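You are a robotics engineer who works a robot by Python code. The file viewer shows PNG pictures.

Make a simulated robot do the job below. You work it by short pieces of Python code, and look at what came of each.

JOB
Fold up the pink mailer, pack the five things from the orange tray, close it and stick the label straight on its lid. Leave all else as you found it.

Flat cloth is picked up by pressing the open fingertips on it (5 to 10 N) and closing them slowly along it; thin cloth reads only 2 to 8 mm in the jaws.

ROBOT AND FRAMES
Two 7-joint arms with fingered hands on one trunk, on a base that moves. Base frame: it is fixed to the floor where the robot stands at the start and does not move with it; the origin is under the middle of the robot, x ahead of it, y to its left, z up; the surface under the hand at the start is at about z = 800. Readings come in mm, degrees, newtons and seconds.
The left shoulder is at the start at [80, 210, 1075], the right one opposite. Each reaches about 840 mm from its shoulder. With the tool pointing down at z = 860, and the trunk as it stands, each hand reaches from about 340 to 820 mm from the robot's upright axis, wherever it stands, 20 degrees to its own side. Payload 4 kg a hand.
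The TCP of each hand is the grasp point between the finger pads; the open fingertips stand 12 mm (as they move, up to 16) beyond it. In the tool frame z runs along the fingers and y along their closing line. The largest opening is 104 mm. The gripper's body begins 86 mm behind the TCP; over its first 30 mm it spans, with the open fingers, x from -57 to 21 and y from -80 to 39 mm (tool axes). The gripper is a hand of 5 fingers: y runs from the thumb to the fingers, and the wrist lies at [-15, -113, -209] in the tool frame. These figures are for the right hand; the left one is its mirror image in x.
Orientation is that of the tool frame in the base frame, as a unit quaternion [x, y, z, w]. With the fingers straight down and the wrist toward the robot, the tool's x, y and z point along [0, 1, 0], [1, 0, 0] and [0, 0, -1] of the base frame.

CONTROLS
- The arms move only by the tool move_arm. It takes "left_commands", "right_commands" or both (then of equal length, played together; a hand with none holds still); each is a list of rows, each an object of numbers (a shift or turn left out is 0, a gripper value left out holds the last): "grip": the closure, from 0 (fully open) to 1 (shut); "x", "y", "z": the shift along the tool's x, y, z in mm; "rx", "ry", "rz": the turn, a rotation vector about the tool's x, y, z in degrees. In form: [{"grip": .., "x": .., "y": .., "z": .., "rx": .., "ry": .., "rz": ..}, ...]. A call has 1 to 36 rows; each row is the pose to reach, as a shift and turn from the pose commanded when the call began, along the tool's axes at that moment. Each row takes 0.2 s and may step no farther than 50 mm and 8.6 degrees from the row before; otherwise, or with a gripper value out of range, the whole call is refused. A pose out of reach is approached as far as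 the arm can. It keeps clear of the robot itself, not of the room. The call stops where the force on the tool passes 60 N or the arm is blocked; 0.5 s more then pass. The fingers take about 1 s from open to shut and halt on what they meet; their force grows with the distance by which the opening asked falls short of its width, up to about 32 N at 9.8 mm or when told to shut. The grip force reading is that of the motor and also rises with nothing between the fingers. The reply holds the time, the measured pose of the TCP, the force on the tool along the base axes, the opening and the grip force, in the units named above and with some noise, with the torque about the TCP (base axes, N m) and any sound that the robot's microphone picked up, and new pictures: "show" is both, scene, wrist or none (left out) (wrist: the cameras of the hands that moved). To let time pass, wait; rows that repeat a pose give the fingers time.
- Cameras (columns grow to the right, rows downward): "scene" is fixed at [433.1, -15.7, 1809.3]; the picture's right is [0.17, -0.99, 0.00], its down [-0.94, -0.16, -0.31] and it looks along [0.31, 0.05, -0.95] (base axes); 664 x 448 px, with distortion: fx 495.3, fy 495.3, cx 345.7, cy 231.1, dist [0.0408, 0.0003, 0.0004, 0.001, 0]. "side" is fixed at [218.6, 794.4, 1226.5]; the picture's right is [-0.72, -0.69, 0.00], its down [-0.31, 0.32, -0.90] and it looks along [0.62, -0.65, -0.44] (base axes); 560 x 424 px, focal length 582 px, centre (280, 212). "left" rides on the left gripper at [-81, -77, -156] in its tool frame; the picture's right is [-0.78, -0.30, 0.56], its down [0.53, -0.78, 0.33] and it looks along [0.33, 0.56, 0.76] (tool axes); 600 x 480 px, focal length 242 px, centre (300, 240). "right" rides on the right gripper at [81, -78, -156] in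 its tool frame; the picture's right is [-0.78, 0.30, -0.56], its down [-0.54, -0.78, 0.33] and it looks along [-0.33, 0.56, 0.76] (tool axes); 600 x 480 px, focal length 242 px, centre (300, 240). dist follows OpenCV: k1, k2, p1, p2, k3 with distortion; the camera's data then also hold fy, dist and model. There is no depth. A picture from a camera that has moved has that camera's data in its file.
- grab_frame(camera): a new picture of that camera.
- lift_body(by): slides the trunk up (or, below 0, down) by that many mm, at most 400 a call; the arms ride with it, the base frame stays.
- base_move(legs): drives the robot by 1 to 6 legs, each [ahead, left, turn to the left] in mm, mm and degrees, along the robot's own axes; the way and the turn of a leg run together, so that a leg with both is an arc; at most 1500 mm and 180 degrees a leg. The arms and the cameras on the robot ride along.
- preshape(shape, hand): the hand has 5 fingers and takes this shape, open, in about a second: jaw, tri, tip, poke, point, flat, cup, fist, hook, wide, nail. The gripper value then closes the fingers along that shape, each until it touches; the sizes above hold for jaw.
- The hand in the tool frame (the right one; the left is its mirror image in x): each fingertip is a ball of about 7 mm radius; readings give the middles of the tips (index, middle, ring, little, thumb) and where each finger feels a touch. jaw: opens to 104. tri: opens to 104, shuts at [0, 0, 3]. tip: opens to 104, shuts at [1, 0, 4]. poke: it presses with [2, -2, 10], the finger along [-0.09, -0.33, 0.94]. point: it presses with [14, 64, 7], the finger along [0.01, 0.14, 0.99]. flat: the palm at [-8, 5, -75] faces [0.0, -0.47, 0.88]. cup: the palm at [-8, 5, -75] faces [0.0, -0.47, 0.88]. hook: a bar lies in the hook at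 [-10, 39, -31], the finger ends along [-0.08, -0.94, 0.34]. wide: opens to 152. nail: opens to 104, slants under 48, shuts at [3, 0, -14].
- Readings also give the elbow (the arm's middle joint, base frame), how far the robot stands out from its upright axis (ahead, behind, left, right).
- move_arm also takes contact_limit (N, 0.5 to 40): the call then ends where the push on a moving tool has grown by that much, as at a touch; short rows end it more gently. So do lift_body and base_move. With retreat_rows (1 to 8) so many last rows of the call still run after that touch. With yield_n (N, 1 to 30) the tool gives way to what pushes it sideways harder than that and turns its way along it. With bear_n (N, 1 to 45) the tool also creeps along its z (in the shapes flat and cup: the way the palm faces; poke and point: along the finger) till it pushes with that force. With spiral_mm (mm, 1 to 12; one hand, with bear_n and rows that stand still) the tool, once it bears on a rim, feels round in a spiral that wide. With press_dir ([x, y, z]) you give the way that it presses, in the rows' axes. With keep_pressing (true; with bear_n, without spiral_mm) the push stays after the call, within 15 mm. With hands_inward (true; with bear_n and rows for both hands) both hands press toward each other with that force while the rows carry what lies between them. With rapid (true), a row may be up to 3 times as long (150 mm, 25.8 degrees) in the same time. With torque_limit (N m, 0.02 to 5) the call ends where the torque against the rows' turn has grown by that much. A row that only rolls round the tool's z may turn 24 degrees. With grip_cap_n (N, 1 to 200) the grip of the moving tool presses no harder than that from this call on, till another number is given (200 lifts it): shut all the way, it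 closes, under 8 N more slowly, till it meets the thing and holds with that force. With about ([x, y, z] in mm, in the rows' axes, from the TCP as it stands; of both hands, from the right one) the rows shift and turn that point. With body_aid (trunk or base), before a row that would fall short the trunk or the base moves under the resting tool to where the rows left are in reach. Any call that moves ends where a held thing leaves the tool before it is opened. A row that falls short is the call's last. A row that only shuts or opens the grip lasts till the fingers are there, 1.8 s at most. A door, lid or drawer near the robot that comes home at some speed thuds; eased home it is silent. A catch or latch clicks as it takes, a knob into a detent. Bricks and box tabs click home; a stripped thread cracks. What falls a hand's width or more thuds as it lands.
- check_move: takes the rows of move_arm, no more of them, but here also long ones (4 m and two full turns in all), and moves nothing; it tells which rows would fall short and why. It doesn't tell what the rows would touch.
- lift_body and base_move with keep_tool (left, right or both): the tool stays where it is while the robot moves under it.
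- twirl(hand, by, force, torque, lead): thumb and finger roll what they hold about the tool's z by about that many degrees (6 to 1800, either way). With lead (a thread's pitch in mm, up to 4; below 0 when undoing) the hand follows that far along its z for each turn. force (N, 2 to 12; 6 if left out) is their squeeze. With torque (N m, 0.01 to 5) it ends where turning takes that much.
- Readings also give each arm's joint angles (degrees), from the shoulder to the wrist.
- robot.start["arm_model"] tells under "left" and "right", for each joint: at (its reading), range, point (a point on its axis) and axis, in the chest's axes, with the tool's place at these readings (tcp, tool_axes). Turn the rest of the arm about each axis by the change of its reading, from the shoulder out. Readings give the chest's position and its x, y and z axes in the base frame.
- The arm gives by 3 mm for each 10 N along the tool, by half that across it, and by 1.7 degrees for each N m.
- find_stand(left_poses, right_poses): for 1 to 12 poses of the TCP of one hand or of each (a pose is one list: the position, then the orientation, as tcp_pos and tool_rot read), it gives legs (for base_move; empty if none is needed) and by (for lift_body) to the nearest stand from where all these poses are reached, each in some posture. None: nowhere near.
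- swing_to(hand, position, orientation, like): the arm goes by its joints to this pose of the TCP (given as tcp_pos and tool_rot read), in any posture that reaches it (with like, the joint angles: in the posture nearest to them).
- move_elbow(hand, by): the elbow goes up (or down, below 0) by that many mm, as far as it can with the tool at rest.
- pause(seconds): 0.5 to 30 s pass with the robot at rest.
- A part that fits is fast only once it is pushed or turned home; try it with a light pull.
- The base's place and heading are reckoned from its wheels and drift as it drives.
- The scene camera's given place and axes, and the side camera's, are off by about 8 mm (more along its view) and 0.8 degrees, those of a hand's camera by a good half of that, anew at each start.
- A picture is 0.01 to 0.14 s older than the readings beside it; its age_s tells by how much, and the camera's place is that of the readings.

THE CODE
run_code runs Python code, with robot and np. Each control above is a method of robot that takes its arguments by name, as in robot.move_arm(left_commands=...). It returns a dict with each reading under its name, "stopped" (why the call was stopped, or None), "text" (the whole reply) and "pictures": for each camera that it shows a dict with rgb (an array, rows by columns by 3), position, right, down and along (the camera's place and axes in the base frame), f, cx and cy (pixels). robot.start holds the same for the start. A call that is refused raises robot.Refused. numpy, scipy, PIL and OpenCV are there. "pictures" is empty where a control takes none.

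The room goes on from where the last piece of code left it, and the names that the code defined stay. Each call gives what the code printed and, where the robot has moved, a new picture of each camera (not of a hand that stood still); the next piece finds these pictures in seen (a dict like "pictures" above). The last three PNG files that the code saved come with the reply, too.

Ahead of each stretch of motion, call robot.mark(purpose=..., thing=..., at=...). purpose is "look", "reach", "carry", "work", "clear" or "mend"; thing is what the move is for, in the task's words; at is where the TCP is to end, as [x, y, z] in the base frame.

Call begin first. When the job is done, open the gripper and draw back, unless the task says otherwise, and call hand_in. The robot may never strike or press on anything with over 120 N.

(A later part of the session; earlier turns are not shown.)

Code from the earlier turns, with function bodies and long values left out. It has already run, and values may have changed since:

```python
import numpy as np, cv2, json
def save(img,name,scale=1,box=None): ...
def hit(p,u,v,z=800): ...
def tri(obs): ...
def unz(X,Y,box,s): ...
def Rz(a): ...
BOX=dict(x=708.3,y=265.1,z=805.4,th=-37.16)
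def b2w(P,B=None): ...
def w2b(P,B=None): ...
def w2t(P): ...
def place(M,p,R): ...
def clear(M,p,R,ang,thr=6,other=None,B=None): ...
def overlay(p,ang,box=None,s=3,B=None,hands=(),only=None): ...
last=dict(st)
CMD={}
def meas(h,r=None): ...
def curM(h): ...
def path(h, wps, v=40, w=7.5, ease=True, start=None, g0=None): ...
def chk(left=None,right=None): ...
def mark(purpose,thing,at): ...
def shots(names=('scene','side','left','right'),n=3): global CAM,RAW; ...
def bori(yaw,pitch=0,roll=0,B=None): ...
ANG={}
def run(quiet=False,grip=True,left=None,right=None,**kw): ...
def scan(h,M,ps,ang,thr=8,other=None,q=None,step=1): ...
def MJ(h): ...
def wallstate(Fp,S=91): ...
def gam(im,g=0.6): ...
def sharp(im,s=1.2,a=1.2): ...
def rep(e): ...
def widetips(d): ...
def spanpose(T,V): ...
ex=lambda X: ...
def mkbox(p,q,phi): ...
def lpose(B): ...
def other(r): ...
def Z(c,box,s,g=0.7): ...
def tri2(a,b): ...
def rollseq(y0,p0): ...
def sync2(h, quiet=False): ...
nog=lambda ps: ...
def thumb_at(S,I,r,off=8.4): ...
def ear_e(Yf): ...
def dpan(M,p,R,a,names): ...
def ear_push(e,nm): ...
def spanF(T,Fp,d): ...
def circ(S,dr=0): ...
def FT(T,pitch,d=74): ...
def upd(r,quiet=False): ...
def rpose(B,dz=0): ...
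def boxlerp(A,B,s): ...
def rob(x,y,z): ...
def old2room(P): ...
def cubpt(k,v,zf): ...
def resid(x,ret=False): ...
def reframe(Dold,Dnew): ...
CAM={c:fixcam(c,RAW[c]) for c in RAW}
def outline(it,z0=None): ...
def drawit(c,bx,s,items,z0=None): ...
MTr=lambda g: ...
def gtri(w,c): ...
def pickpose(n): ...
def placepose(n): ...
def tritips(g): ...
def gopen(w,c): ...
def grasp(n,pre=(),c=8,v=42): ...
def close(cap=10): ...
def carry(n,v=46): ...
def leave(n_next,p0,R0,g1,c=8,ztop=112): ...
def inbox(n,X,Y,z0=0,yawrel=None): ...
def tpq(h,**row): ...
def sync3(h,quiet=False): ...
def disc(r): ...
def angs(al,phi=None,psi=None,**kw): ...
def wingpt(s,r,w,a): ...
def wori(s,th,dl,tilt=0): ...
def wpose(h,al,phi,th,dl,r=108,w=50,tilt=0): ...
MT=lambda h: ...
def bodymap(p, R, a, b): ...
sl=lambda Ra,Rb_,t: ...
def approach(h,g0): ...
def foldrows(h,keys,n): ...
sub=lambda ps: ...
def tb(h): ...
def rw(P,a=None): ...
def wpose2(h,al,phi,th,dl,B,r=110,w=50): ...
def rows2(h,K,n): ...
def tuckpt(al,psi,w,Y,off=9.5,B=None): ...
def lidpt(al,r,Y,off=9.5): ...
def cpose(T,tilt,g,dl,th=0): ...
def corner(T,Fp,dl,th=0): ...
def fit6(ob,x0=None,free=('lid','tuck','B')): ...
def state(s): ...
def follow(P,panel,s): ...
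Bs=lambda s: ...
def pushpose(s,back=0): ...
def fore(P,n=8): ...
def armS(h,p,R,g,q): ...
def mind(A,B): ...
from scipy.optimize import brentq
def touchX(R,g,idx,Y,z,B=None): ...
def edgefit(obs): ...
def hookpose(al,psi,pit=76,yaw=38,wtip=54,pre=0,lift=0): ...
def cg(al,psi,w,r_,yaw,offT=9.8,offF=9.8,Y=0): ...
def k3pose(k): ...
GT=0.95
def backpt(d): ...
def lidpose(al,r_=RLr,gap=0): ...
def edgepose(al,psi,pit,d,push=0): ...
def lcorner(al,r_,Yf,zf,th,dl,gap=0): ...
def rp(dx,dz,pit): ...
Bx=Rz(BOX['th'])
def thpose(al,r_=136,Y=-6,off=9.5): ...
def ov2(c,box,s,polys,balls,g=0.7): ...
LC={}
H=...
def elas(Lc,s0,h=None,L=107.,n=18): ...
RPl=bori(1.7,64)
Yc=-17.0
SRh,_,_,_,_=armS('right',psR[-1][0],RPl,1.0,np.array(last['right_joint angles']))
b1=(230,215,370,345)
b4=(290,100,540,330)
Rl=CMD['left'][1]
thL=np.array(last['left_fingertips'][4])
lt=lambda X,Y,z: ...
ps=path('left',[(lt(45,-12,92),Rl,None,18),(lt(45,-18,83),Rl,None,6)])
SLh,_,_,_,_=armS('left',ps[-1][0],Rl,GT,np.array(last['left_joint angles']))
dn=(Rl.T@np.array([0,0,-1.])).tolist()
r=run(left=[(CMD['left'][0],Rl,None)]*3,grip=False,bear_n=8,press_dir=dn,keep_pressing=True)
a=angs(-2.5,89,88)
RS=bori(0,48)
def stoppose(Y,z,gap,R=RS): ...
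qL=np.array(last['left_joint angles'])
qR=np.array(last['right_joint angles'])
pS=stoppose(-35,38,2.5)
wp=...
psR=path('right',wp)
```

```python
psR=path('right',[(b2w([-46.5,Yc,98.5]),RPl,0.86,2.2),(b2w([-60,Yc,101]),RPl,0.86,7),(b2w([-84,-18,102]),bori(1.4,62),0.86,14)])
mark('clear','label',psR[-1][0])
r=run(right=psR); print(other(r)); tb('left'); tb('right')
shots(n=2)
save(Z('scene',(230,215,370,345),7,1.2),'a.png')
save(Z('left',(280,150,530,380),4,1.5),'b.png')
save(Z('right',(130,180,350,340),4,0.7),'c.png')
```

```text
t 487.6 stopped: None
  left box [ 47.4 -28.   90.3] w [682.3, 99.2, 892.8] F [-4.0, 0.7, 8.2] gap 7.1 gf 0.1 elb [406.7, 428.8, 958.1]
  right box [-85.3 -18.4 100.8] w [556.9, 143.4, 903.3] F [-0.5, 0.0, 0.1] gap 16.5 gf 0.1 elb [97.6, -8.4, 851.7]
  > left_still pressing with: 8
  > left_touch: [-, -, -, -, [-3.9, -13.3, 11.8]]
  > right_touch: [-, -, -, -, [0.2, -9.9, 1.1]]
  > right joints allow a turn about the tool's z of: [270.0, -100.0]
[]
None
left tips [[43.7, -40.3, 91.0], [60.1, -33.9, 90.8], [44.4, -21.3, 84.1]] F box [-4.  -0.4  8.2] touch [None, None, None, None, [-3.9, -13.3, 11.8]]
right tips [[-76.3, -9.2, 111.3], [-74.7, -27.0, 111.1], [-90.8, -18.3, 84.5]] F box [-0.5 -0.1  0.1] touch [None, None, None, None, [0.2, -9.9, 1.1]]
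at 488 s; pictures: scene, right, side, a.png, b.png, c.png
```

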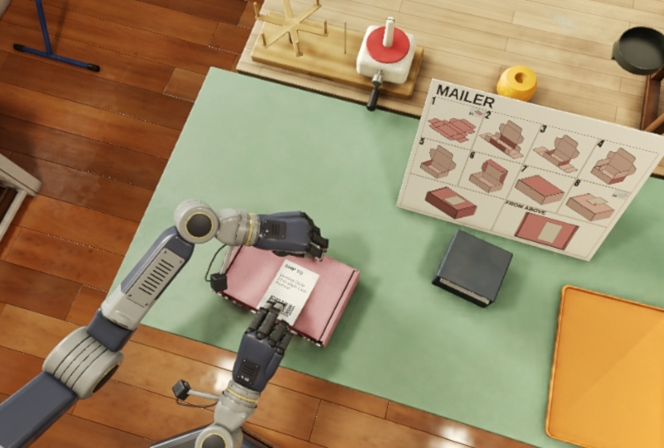

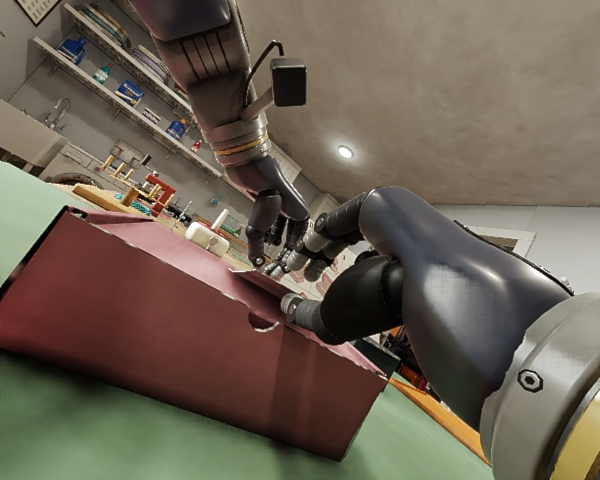

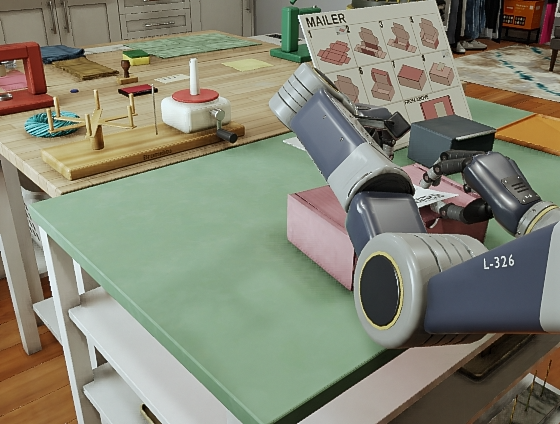

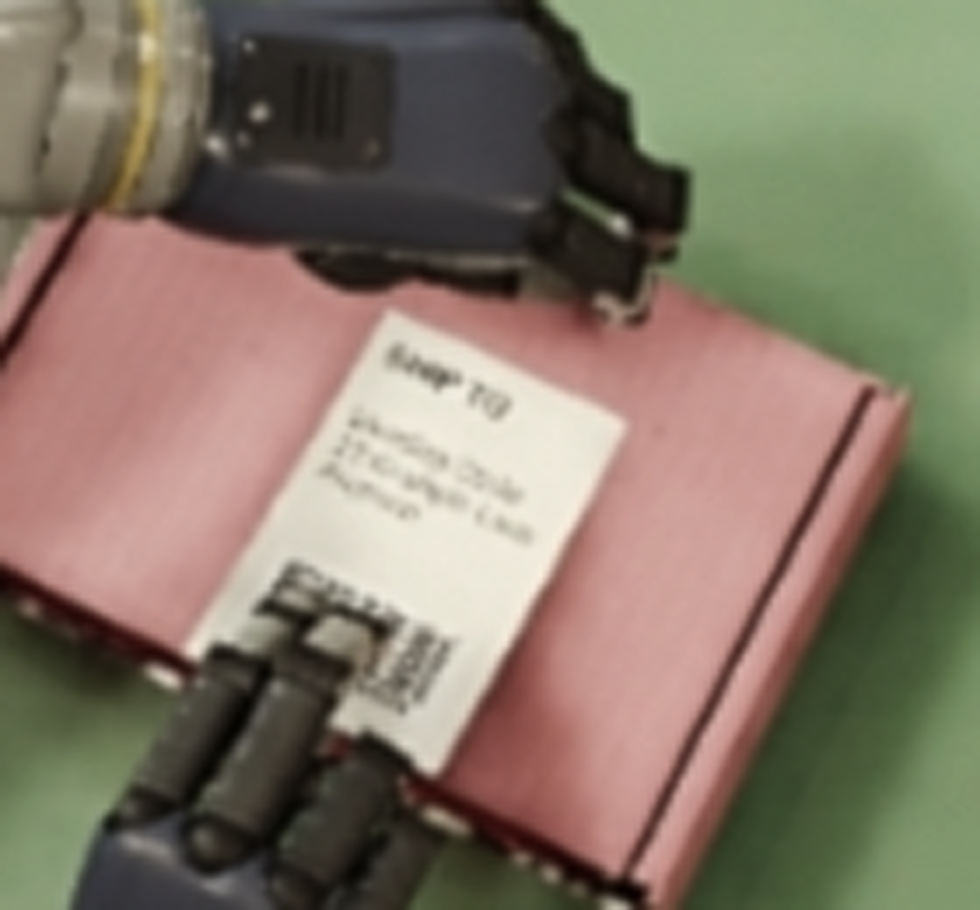

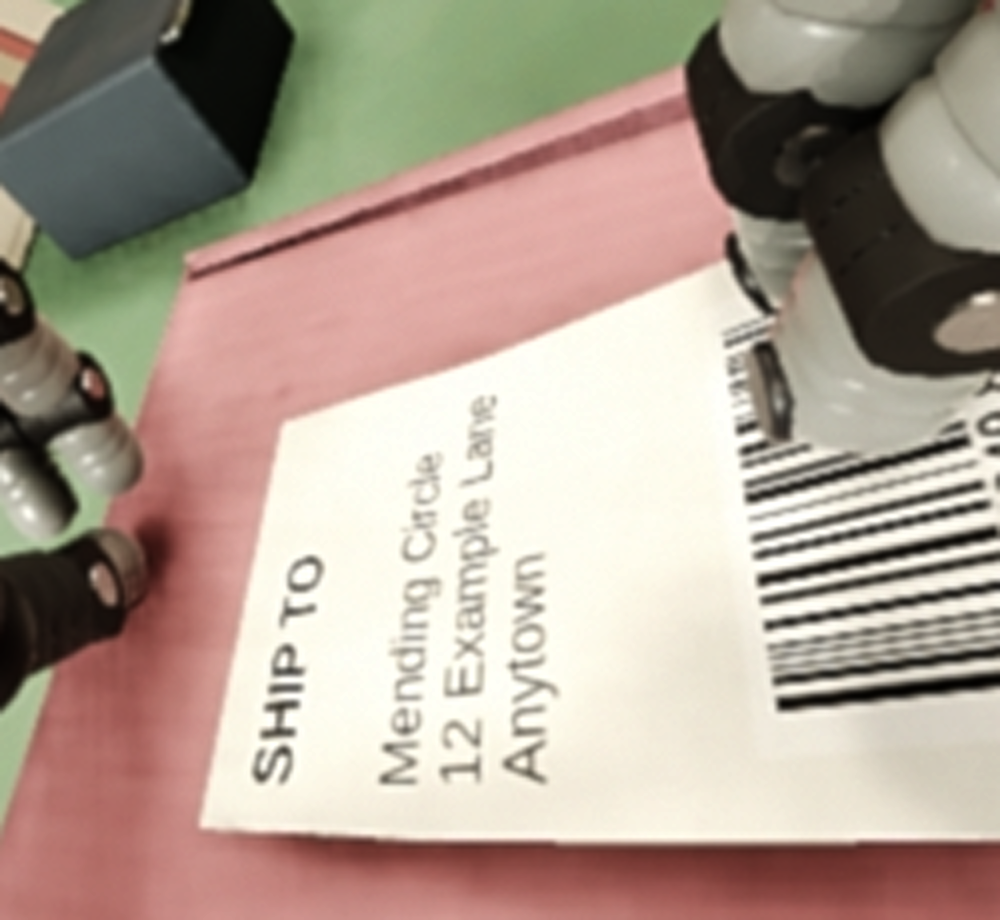

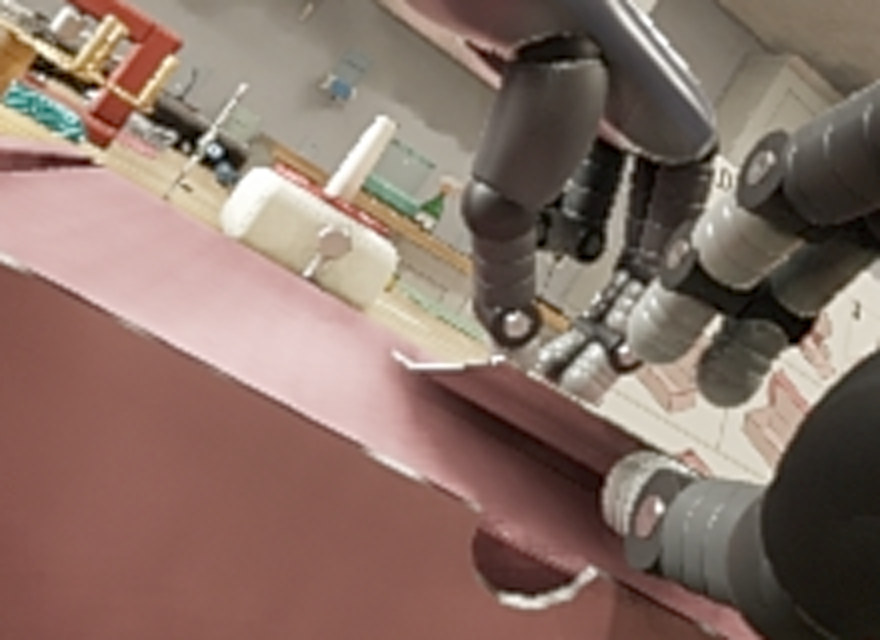

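```python
print(r['text'][:1500])
shots(n=6)
save(Z('scene',(205,225,375,360),6,1.2),'a.png')
save(np.vstack([Z('right',(210,250,330,330),8,0.6),cv2.resize(Z('side',(395,165,485,235),10,0.8),(960,747))]),'b.png')
save(Z('left',(280,150,600,420),3.2,1.5),'c.png')
```

```text
time: 487.6
left_tcp_pos: [682.3, 99.2, 892.8]
left_tool_rot: [0.974, 0.089, 0.016, 0.208]
left_force: [-4.0, 0.7, 8.2]
left_still pressing with: 8
left_ft_torque: [0.03, 0.11, 0.01]
left_finger_gap: 7.1
left_grasp_force: 0.1
left_shape: tri
left_fingertips: [[-8.7, 9.0, 3.3], [8.9, 10.1, 3.9], [24.8, -6.6, -55.3], [36.1, -8.3, -62.3], [0.3, -9.2, 2.7]]
left_touch: [-, -, -, -, [-3.9, -13.3, 11.8]]
left_joint angles: [-2.0, 60.6, -13.7, 41.6, 62.2, -64.1, -58.8]
left_elbow: [406.7, 428.8, 958.1]
right_tcp_pos: [556.9, 143.4, 903.3]
right_tool_rot: [0.676, 0.527, 0.318, 0.406]
right_force: [-0.5, 0.0, 0.1]
right_ft_torque: [-0.01, -0.02, -0.02]
right_finger_gap: 16.5
right_grasp_force: 0.1
right_shape: tri
right_fingertips: [[9.0, 13.6, 3.2], [-8.8, 14.0, 4.3], [-25.3, -6.9, -55.7], [-35.5, -7.6, -62.0], [0.2, -17.0, 2.8]]
right_touch: [-, -, -, -, [0.2, -9.9, 1.1]]
right_joint angles: [38.2, 23.7, -91.6, 98.0, 107.4, 53.4, -91.4]
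right_elbow: [97.6, -8.4, 851.7]
right joints allow a turn about the tool's z of: [270.0, -100.0]
trunk travel left (down, up): [-499.0, 341.0]
robot x, y, heading: [30.3, 325.1, -16.6]
stands out: [739.0, 270.0, 276.0, 371.0]
chest position: [32.5, 325.0, 1123.6]
chest axes: [[0.9582, -0.286, -0.0012], [0.286, 0.9582, 0.0003], [0.0011, -0.0006, 1.0]]
at 488 s; pictures: a.png, b.png, c.png
```

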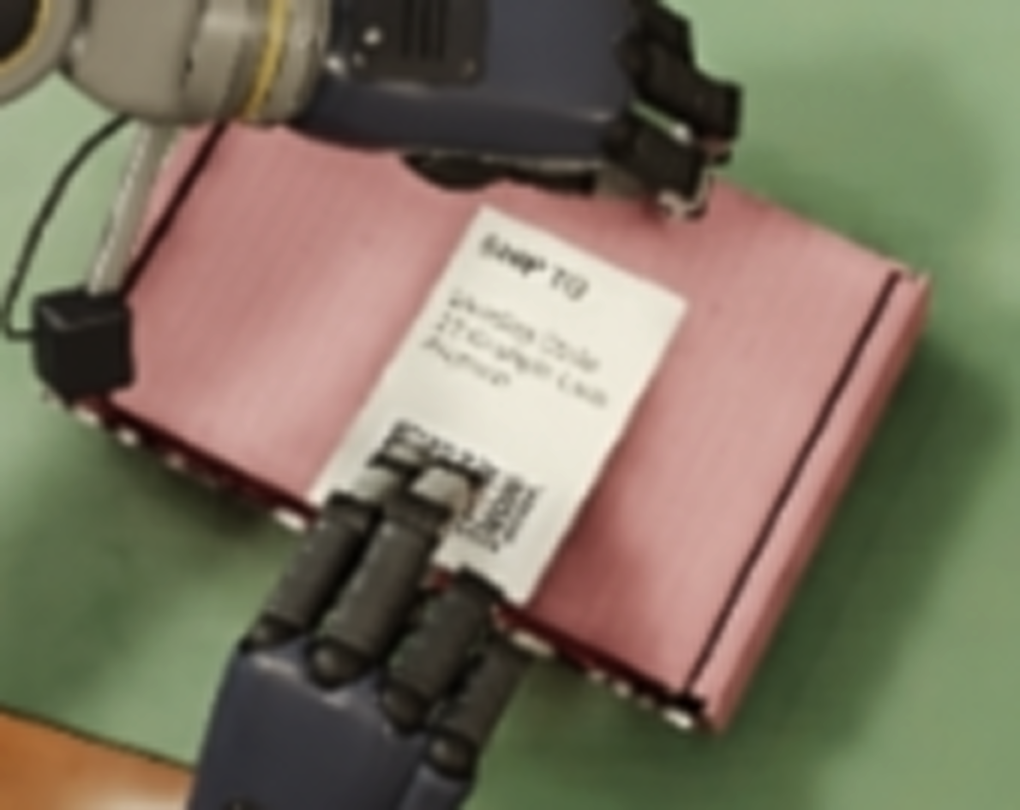

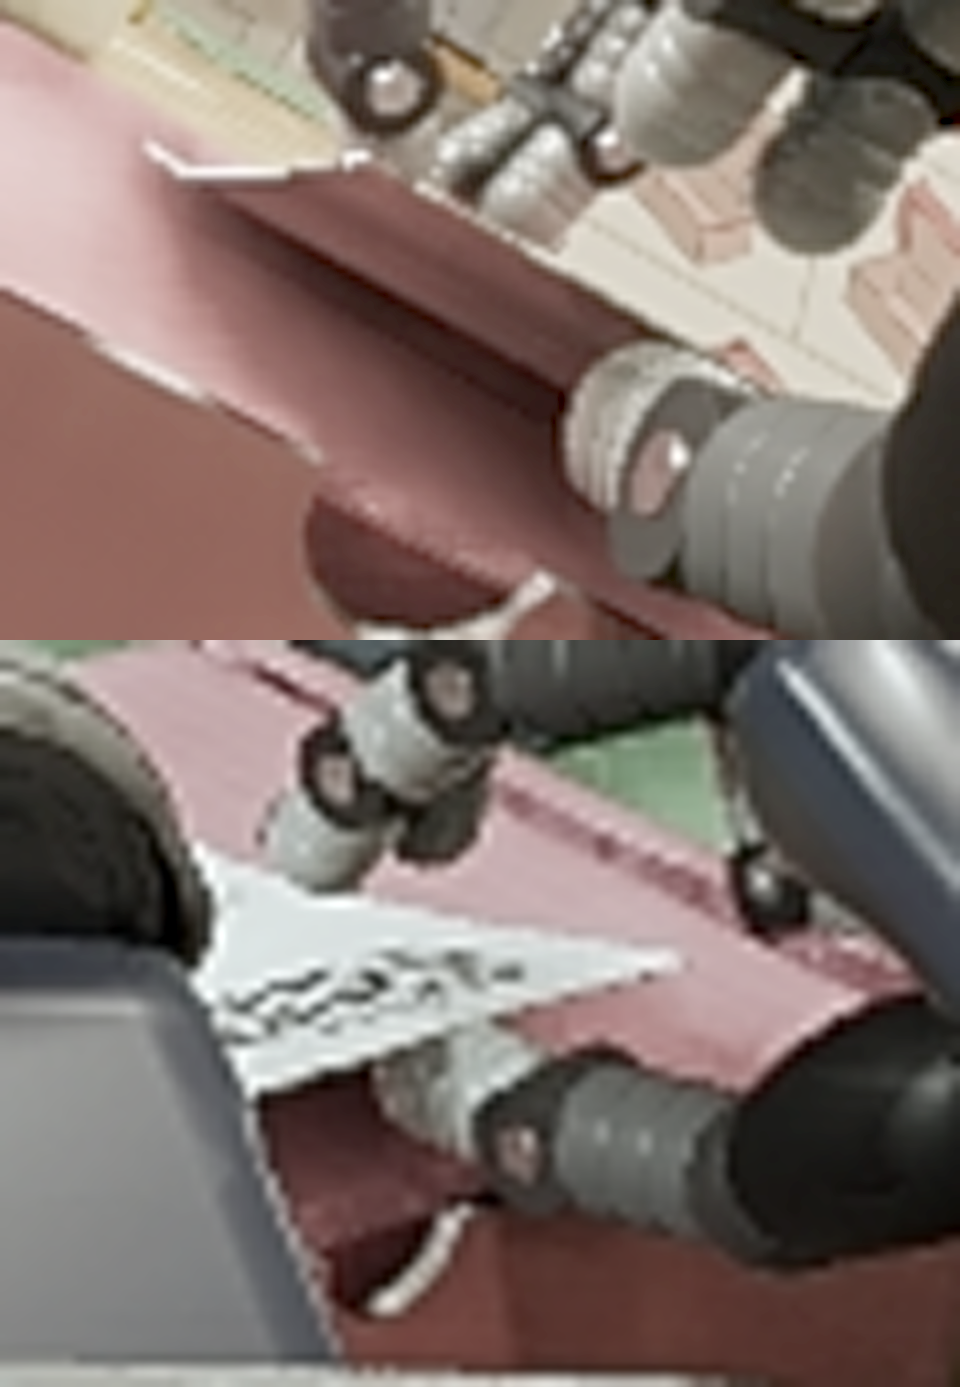

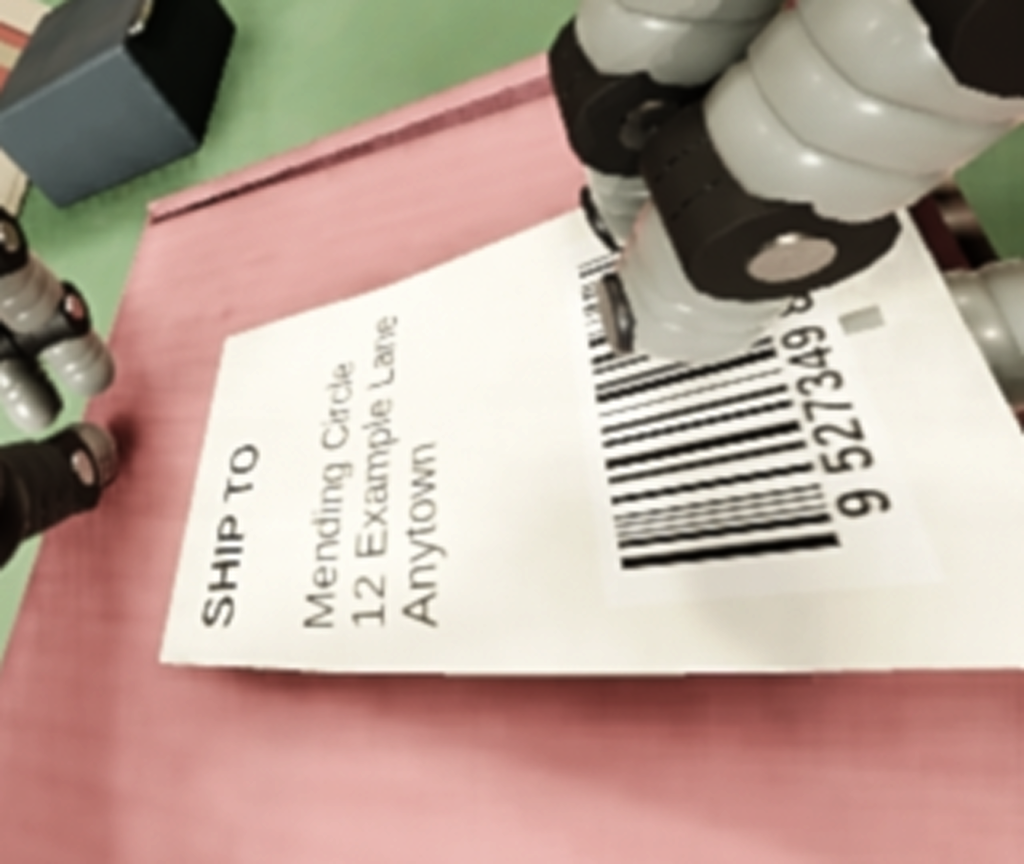

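```python
b1=(205,225,375,360); b3=(210,250,330,330); b4=(280,150,600,420); b2=(395,165,485,235)
Hn={k:w2b(hit(CAM['scene'],*unz(u,v,b1,6),802.5+z)) for k,(u,v,z) in {'FR':(686,697,72),'BR':(891,273,75.5),'F2':(130,408,72),'L2':(222,126,75),'B2':(720,183,75.5)}.items()}
for k in Hn: print(k,np.round(Hn[k],1))
dth=np.mean([np.degrees(np.arctan2(*(Hn['BR']-Hn['FR'])[[1,0]]))-np.degrees(np.arctan2(*(H['BR']-H['FR'])[[1,0]])), np.degrees(np.arctan2(*(Hn['F2']-Hn['FR'])[[1,0]]))-np.degrees(np.arctan2(*(H['FL']-H['FR'])[[1,0]]))]); print('dth',dth)
mid0=(H['BR']+H['FR'])/2; mid1=(Hn['BR']+Hn['FR'])/2; sh=mid1-Rz(dth)@mid0; sh[2]=0; print('shift',sh)
BOX0=dict(BOX); c=b2w(sh); BOX.update(x=float(c[0]),y=float(c[1]),th=BOX['th']+dth); Bx=Rz(BOX['th']); print(BOX)
obs={'farL':[('scene',483,204,b1,6),('right',146,146,b3,8),('left',160,662,b4,3.2)],'farR':[('scene',690,300,b1,6),('left',226,337,b4,3.2)],
 'nearL':[('scene',306,499,b1,6),('right',368,153,b3,8)],'nearR':[('scene',522,608,b1,6),('side',690/0.96*0.9,(961-640)/747*700,b2,10)]}
for k,o in obs.items():
    X,res=tri([(CAM[c],*unz(u,v,bx,s)) for c,u,v,bx,s in o]); LC[k]=w2b(X); print(k,np.round(LC[k],1),res)
tb('right');tb('left')
print(np.round(w2t(b2w(np.array([[-80,120,0],[-80,-120,0.]]))),0))
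```

```text
FR [ -94.1 -114.5   72. ]
BR [  56.  -112.4   75.5]
F2 [-92.4  88.6  72. ]
L2 [  2.6 109.2  75. ]
B2 [ 58.4 -48.3  75.5]
dth -0.11445492466724361
shift [-16.6  -2.    0. ]
{'x': 627.4526566555858, 'y': 141.11104386184903, 'z': 802.5, 'th': np.float64(-15.405390556892664)}
farL [35.4 21.5 70.4] [array([ 0.2, -0.2]), array([-1.2, -0.9]), array([ 1.7, -2.1])]
farR [ 36.4 -54.8  71. ] [array([-0. , -0.1]), array([ 0.1, -0. ])]
nearL [-77.8  20.1  91.7] [array([-0.,  0.]), array([-0., -0.])]
nearR [-76.4 -56.1  93.2] [array([-0.1, -0.7]), array([1. , 0.3])]
right tips [[-59.6, -7.3, 111.3], [-58.1, -25.1, 111.1], [-74.1, -16.4, 84.5]] F box [-0.5 -0.1  0.1] touch [None, None, None, None, [0.2, -9.9, 1.1]]
left tips [[60.3, -38.2, 91.0], [76.7, -31.7, 90.8], [61.1, -19.1, 84.1]] F box [-4.  -0.4  8.2] touch [None, None, None, None, [-3.9, -13.3, 11.8]]
[[ 98. 225.   2.]
 [ 56. 462.   2.]]
at 488 s; pictures: none, as the robot has not moved
```

```python
X,res=tri([(CAM['right'],*unz(660,465,b3,8)),(CAM['side'],*unz(518/0.96*0.9,(1152-640)/747*700,b2,10))]); print('IP cap',np.round(w2b(X),1),res)
p,R=meas('right'); print('tool',np.round(R.T@(X-p),1))
M=curM('right'); S=place(M,p,R); Sb=w2b(S[:,:3])
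for i,n in enumerate(M[1]):
    if n.startswith('th'): print(n,np.round(Sb[i],1),round(S[i,3],1))
wl=b2w(np.array([[-84,60,73.3],[-84,-100,73.3]]))
im=overlay(CAM['right'],ANG,(210,250,360,360),6,hands=[S[[i for i,n in enumerate(M[1]) if n.startswith('th')]]],only=['F']); save(im,'a.png')
im=overlay(CAM['side'],ANG,(395,165,505,245),9,hands=[S[[i for i,n in enumerate(M[1]) if n.startswith('th')]]],only=['F']); save(im,'b.png')
print([ (np.round(w2b(p_,BOX0),1).tolist(),round(g,2)) for p_,R_,g in psR])
```

```text
IP cap [-91.3 -11.1  83.7] [array([ 0.9, -0.2]), array([-0.3,  0.4])]
tool [  5.9 -25.7 -11.8]
th1 [-175.8   -4.1  121.3] 15.0
th1 [-169.8   -4.8  119.1] 14.6
th1 [-163.8   -5.6  116.9] 14.2
th1 [-157.8   -6.3  114.8] 13.9
th1 [-151.8   -7.   112.6] 13.5
th1 [-145.8   -7.7  110.4] 13.1
th1 [-139.8   -8.5  108.2] 12.8
th1 [-133.8   -9.2  106.1] 12.4
th1 [-127.8   -9.9  103.9] 12.0
th2 [-127.8   -9.9  103.9] 11.0
th2 [-121.6  -10.7  101.6] 10.8
th2 [-115.4  -11.4   99.4] 10.6
th2 [-109.2  -12.2   97.1] 10.4
th2 [-102.9  -12.9   94.9] 10.2
th2 [-96.7 -13.7  92.6] 10.0
th3 [-96.7 -13.7  92.6] 9.0
th3 [-91.1 -14.4  90.6] 8.6
th3 [-85.4 -15.1  88.6] 8.2
th3 [-79.8 -15.7  86.5] 7.9
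th3 [-74.1 -16.4  84.5] 7.5
[([-46.1, -17.0, 95.0], 0.97), ([-46.3, -17.0, 97.1], 0.9), ([-48.8, -17.0, 98.9], 0.86), ([-55.4, -17.0, 100.1], 0.86), ([-64.0, -17.2, 101.2], 0.86), ([-77.3, -17.7, 101.7], 0.86), ([-84.0, -18.0, 102.0], 0.86)]
at 488 s; pictures: a.png, b.png
```

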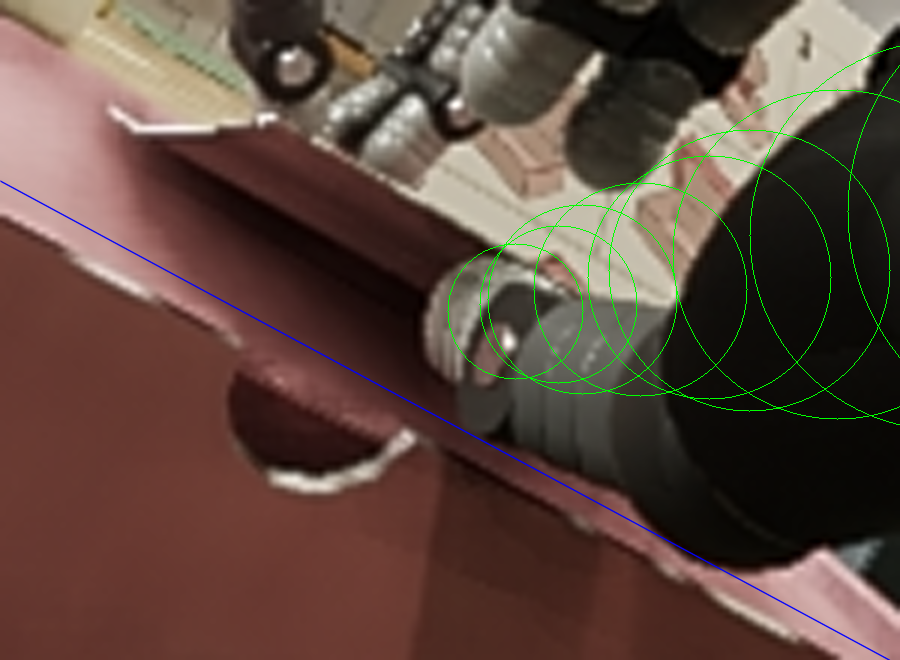

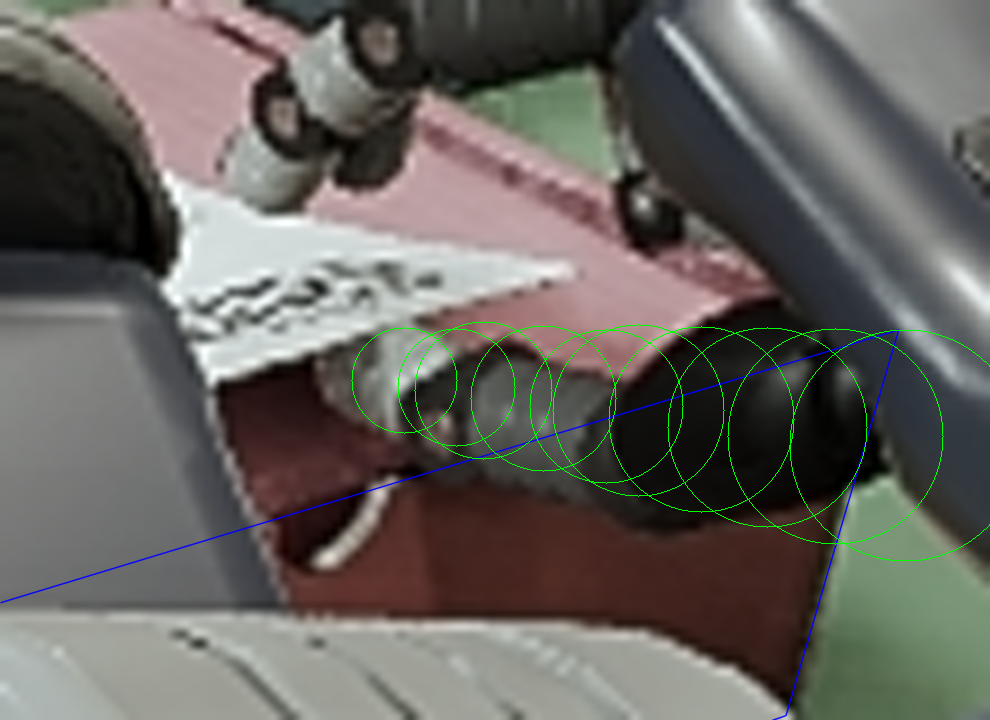

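```python
sync3('left'); sync3('right')
pl,Rl=CMD['left']; pr,Rr=CMD['right']
psL=path('left',[(pl+[0,0,14],Rl,None,6),(lt(46,-17,93),Rl,None,8)])
psR=[(pr,Rr,None)]*2+path('right',[(pr+Bx@[1,0.3,4.5],Rr,None,4),(pr+Bx@[21,1.2,4.5],Rr,None,4)])
print(len(psL),len(psR))
mark('mend','label',psR[-1][0])
r=run(left=nog(psL),right=nog(psR),grip=False); print(other(r)); tb('left'); tb('right'); print(r.get('right_touch'))
shots(n=4)
save(Z('scene',(205,225,375,360),6,1.2),'a.png')
save(np.vstack([Z('right',(210,250,330,330),8,0.6),cv2.resize(Z('side',(385,155,475,225),10,0.8),(960,747))]),'b.png')
save(Z('left',(280,150,600,420),3.2,1.5),'c.png')
```

```text
left cmd-meas [ 1.2  1.6 -6.8] deg 0.35 cmd-record [ 0.1 -0.6 -4.7] 0.11
right cmd-meas [ 1.2 -0.2  1. ] deg 0.2 cmd-record [-0.2 -0.3 -0.2] 0.01
6 10
t 490.6 stopped: None
  left box [ 49.4 -24.8 100.4] w [668.5, 104.1, 902.9] F [-0.7, -0.3, 0.1] gap 5.0 gf 0.0 elb [403.9, 431.4, 946.9]
  right box [-46.5 -15.5 105.2] w [578.5, 138.5, 907.7] F [-0.1, 0.1, -0.1] gap 17.2 gf 0.0 elb [118.6, -12.6, 853.4]
  > right_touch: [-, -, -, -, [0.1, -11.3, 1.4]]
  > left joints allow a turn about the tool's z of: [30.0, -150.0]
  > right joints allow a turn about the tool's z of: [270.0, -100.0]
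[]
None
left tips [[45.7, -37.2, 101.0], [62.1, -30.6, 100.9], [45.2, -15.9, 93.2]] F box [-0.6 -0.5  0.1] touch [None, None, None, None, [-3.9, -13.3, 11.8]]
right tips [[-37.5, -6.3, 115.7], [-35.9, -24.1, 115.5], [-52.4, -15.4, 88.5]] F box [-0.1  0.1 -0.1] touch [None, None, None, None, [0.1, -11.3, 1.4]]
[None, None, None, None, [0.1, -11.3, 1.4]]
at 491 s; pictures: scene, right, left, side, a.png, b.png, c.png
```

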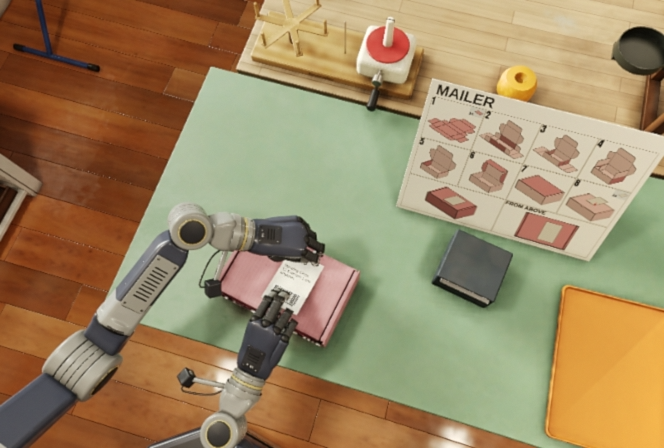

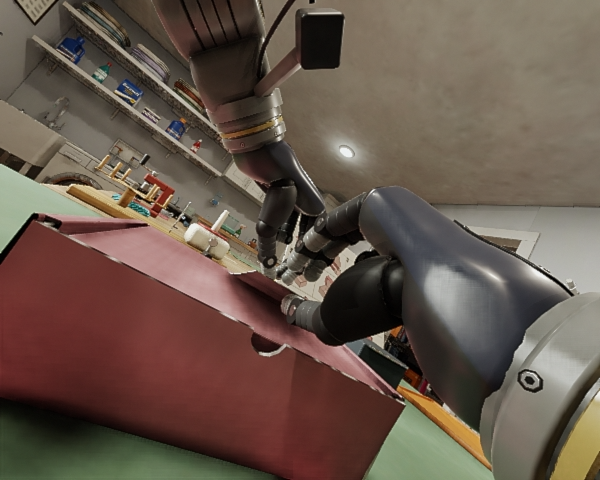

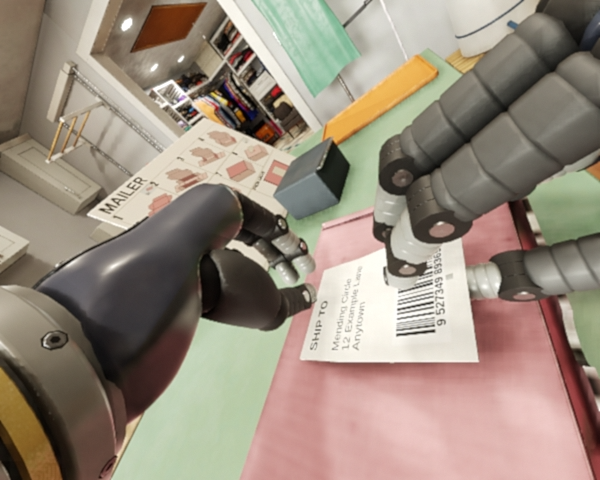

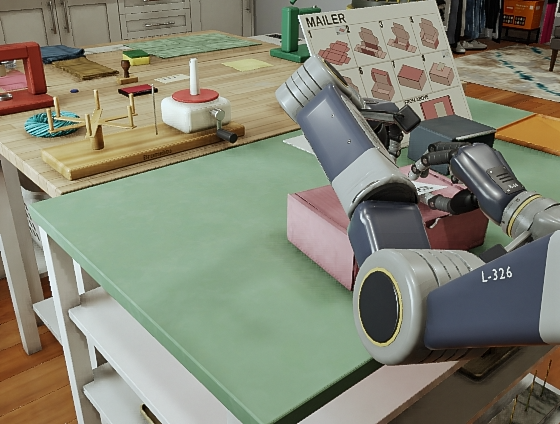

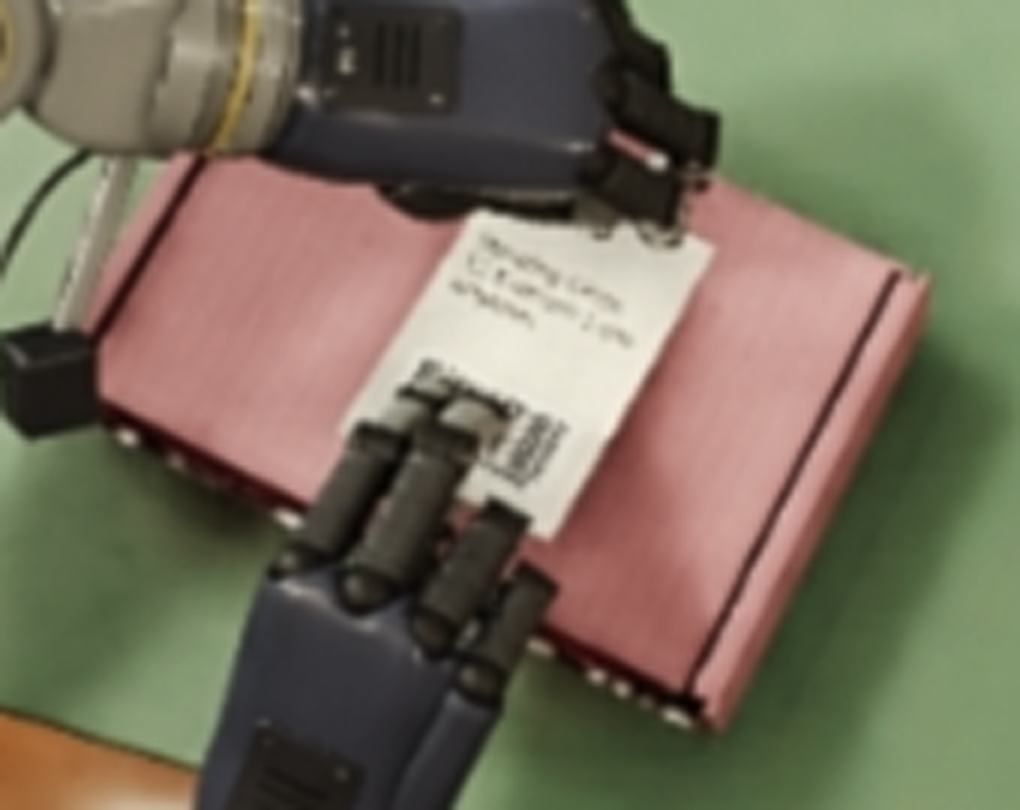

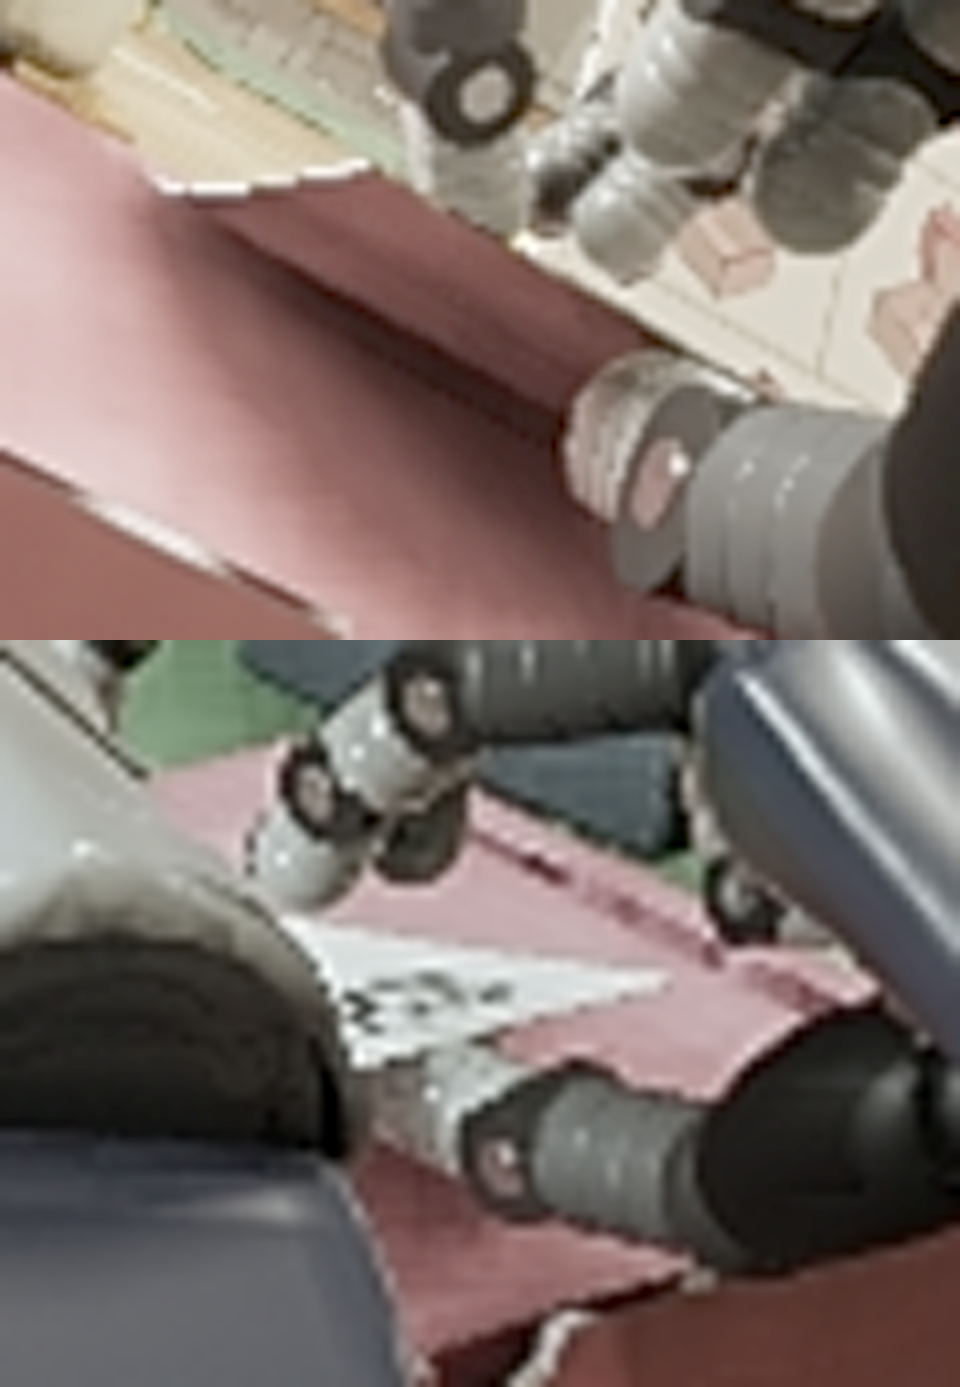

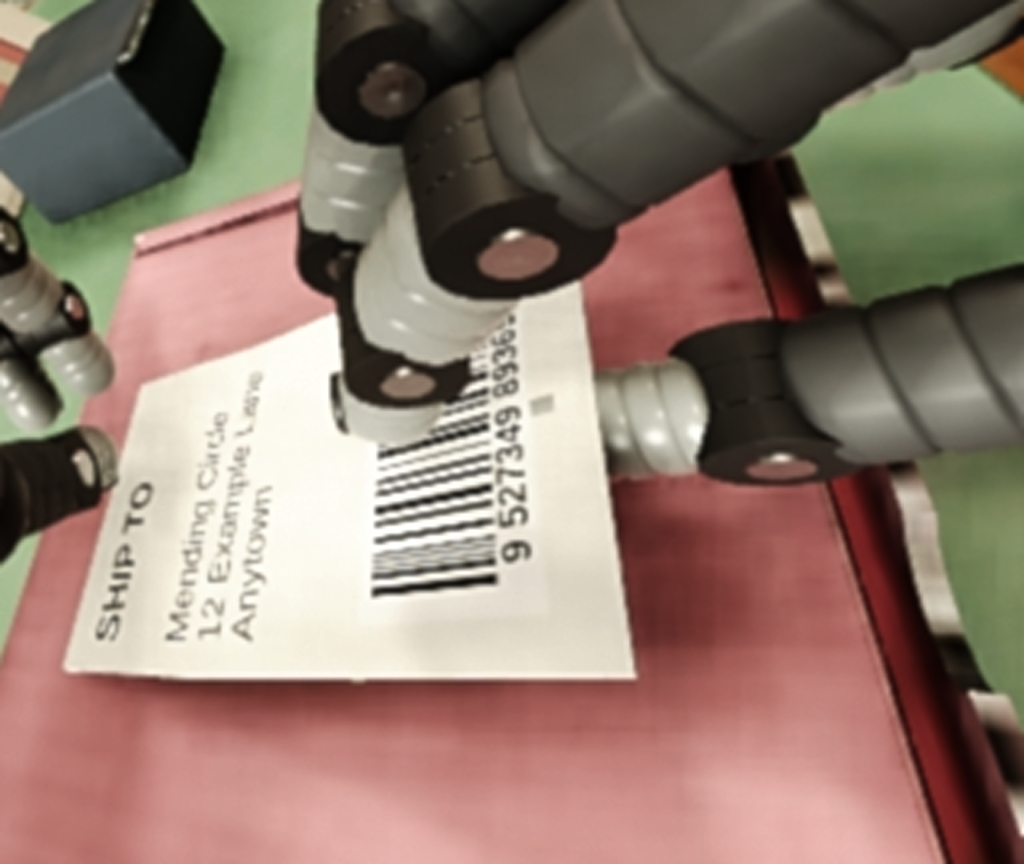

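```python
b1=(205,225,375,360); b3=(210,250,330,330); b4=(280,150,600,420); b2=(385,155,475,225)
obs={'farR':[('scene',716,248,b1,6),('left',142,385,b4,3.2)],'farL':[('left',63,668,b4,3.2),('right',148,178,b3,8)],
 'nearL':[('scene',338,432,b1,6),('right',368,160,b3,8),('left',636,679,b4,3.2)],'nearR':[('scene',550,541,b1,6),('side',680/0.96*0.9,(972-640)/747*700,b2,10)]}
for k,o in obs.items():
    X,res=tri([(CAM[c],*unz(u,v,bx,s)) for c,u,v,bx,s in o]); LC[k]=w2b(X); print(k,np.round(LC[k],1),res)
for k,(u,v,z) in {'farR':(716,248,74.5),'nearL':(338,432,98),'nearR':(550,541,98),'lidFR':(686,697,72),'lidBR':(891,273,75.5)}.items(): print(k,np.round(w2b(hit(CAM['scene'],*unz(u,v,b1,6),802.5+z)),1))
for k,(u,v,z) in {'farL':(63,668,72.5),'farR':(142,385,72.5),'hR':(135,253,73.5),'hM':(20,605,73.5)}.items(): print(k,np.round(w2b(hit(CAM['left'],*unz(u,v,b4,3.2),802.5+z)),1))
```

```text
farR [ 56.  -54.2  72.2] [array([-0.1, -0.3]), array([ 0.6, -0.3])]
farL [57.3 20.9 72.1] [array([ 0.6, -2.5]), array([-1.5, -0.6])]
nearL [-55.4  21.7  96.3] [array([-0.5, -0.3]), array([-1. ,  0.7]), array([-0.9, -4.2])]
nearR [-55.3 -55.1  98.6] [array([-0.1, -0.5]), array([0.6, 0.2])]
farR [ 55.  -55.   74.5]
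nearL [-55.5  20.1  98. ]
nearR [-56.  -55.6  98. ]
lidFR [ -77.3 -112.7   72. ]
lidBR [  72.8 -110.3   75.5]
farL [56.9 22.7 72.5]
farR [ 56.5 -53.8  72.5]
hR [  75.3 -110.7   73.5]
hM [76.2  9.6 73.5]
at 491 s; pictures: none, as the robot has not moved
```

```python
ps=path('left',[(lt(43,-15.5,84),Rl,None,5)])
mark('work','label',lt(43,-15.5,81))
r=run(left=nog(ps),grip=False,quiet=True)
r=run(left=[(CMD['left'][0],Rl,None)]*4,grip=False,bear_n=12,press_dir=dn,keep_pressing=True); print(other(r)); tb('left'); tb('right')
pr,Rr=CMD['right']
psR=[(pr+Bx@[-x,0,0],Rr,None) for x in (1.5,3,4.5,6,8,10,13,16,20)]
mark('clear','label',psR[-1][0])
r=run(right=psR,grip=False,contact_limit=1.8,grip_cap_n=200); print(other(r)); tb('left'); tb('right'); print(r.get('right_touch'))
shots(n=3)
save(Z('scene',(205,225,375,360),6,1.2),'a.png')
save(np.vstack([Z('right',(210,250,330,330),8,0.6),cv2.resize(Z('side',(385,155,475,225),10,0.8),(960,747))]),'b.png')
save(Z('left',(280,150,600,420),3.2,1.5),'c.png')
```

```text
t 493.0 stopped: None
  left box [ 46.8 -23.4  85.8] w [666.3, 106.1, 888.3] F [-1.1, 2.4, 11.3] gap 5.5 gf 0.0 elb [396.0, 435.2, 940.2]
  right box [-46.6 -15.2 105.4] w [578.5, 138.8, 907.9] F [0.7, -1.3, -1.0] gap 17.3 gf 0.0 elb [116.6, -12.1, 853.8]
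  > left_mean force: [-1.0, 2.56, 7.47]
  > left_still pressing with: 12
  > left_touch: [-, -, -, -, [-4.9, -10.8, 11.4]]
  > right_mean force: [0.02, -0.51, -0.04]
  > right_touch: [-, -, -, -, [-0.4, -11.3, 2.0]]
  > left joints allow a turn about the tool's z of: [30.0, -150.0]
[]
None
left tips [[43.1, -35.8, 86.5], [59.5, -29.3, 86.4], [44.7, -18.1, 80.6]] F box [-1.7  2.  11.3] touch [None, None, None, None, [-4.9, -10.8, 11.4]]
right tips [[-37.6, -6.0, 115.9], [-36.0, -23.8, 115.7], [-52.4, -15.9, 87.8]] F box [ 1.  -1.1 -1. ] touch [None, None, None, None, [-0.4, -11.3, 2.0]]
t 494.1 stopped: stopped in row 3 (right hand): the force on the tool changed by as much as was asked; the commanded pose now lies on the row's line, as far along as the tool got
  left box [ 46.9 -23.   88.1] w [666.6, 106.5, 890.6] F [0.0, -0.1, 13.8] gap 6.1 gf 0.1 elb [393.6, 437.0, 942.7]
  right box [-46.1 -14.8 106.1] w [579.1, 139.1, 908.6] F [-0.7, -0.1, -0.6] gap 16.2 gf 0.0 elb [117.3, -10.4, 852.8]
  > left_still pressing with: 12
  > left_touch: [-, -, -, -, [-3.3, -10.9, 11.2]]
  > right_touch: [-, -, -, -, [-0.1, -8.2, 3.3]]
  > right joints allow a turn about the tool's z of: [270.0, -100.0]
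  > stopped in row 3 (right hand): the force on the tool changed by as much as was asked; the commanded pose now lies on the row's line, as far along as the tool got
["stopped in row 3 (right hand): the force on the tool changed by as much as was asked; the commanded pose now lies on the row's line, as far along as the tool got"]
None
left tips [[43.3, -35.4, 88.8], [59.7, -28.8, 88.7], [44.2, -16.7, 83.0]] F box [ 0.  -0.1 13.8] touch [None, None, None, None, [-3.3, -10.9, 11.2]]
right tips [[-37.1, -5.6, 116.6], [-35.5, -23.3, 116.4], [-51.6, -14.7, 90.4]] F box [-0.6 -0.3 -0.6] touch [None, None, None, None, [-0.1, -8.2, 3.3]]
[None, None, None, None, [-0.1, -8.2, 3.3]]
at 494 s; pictures: scene, left, side, a.png, b.png, c.png
```

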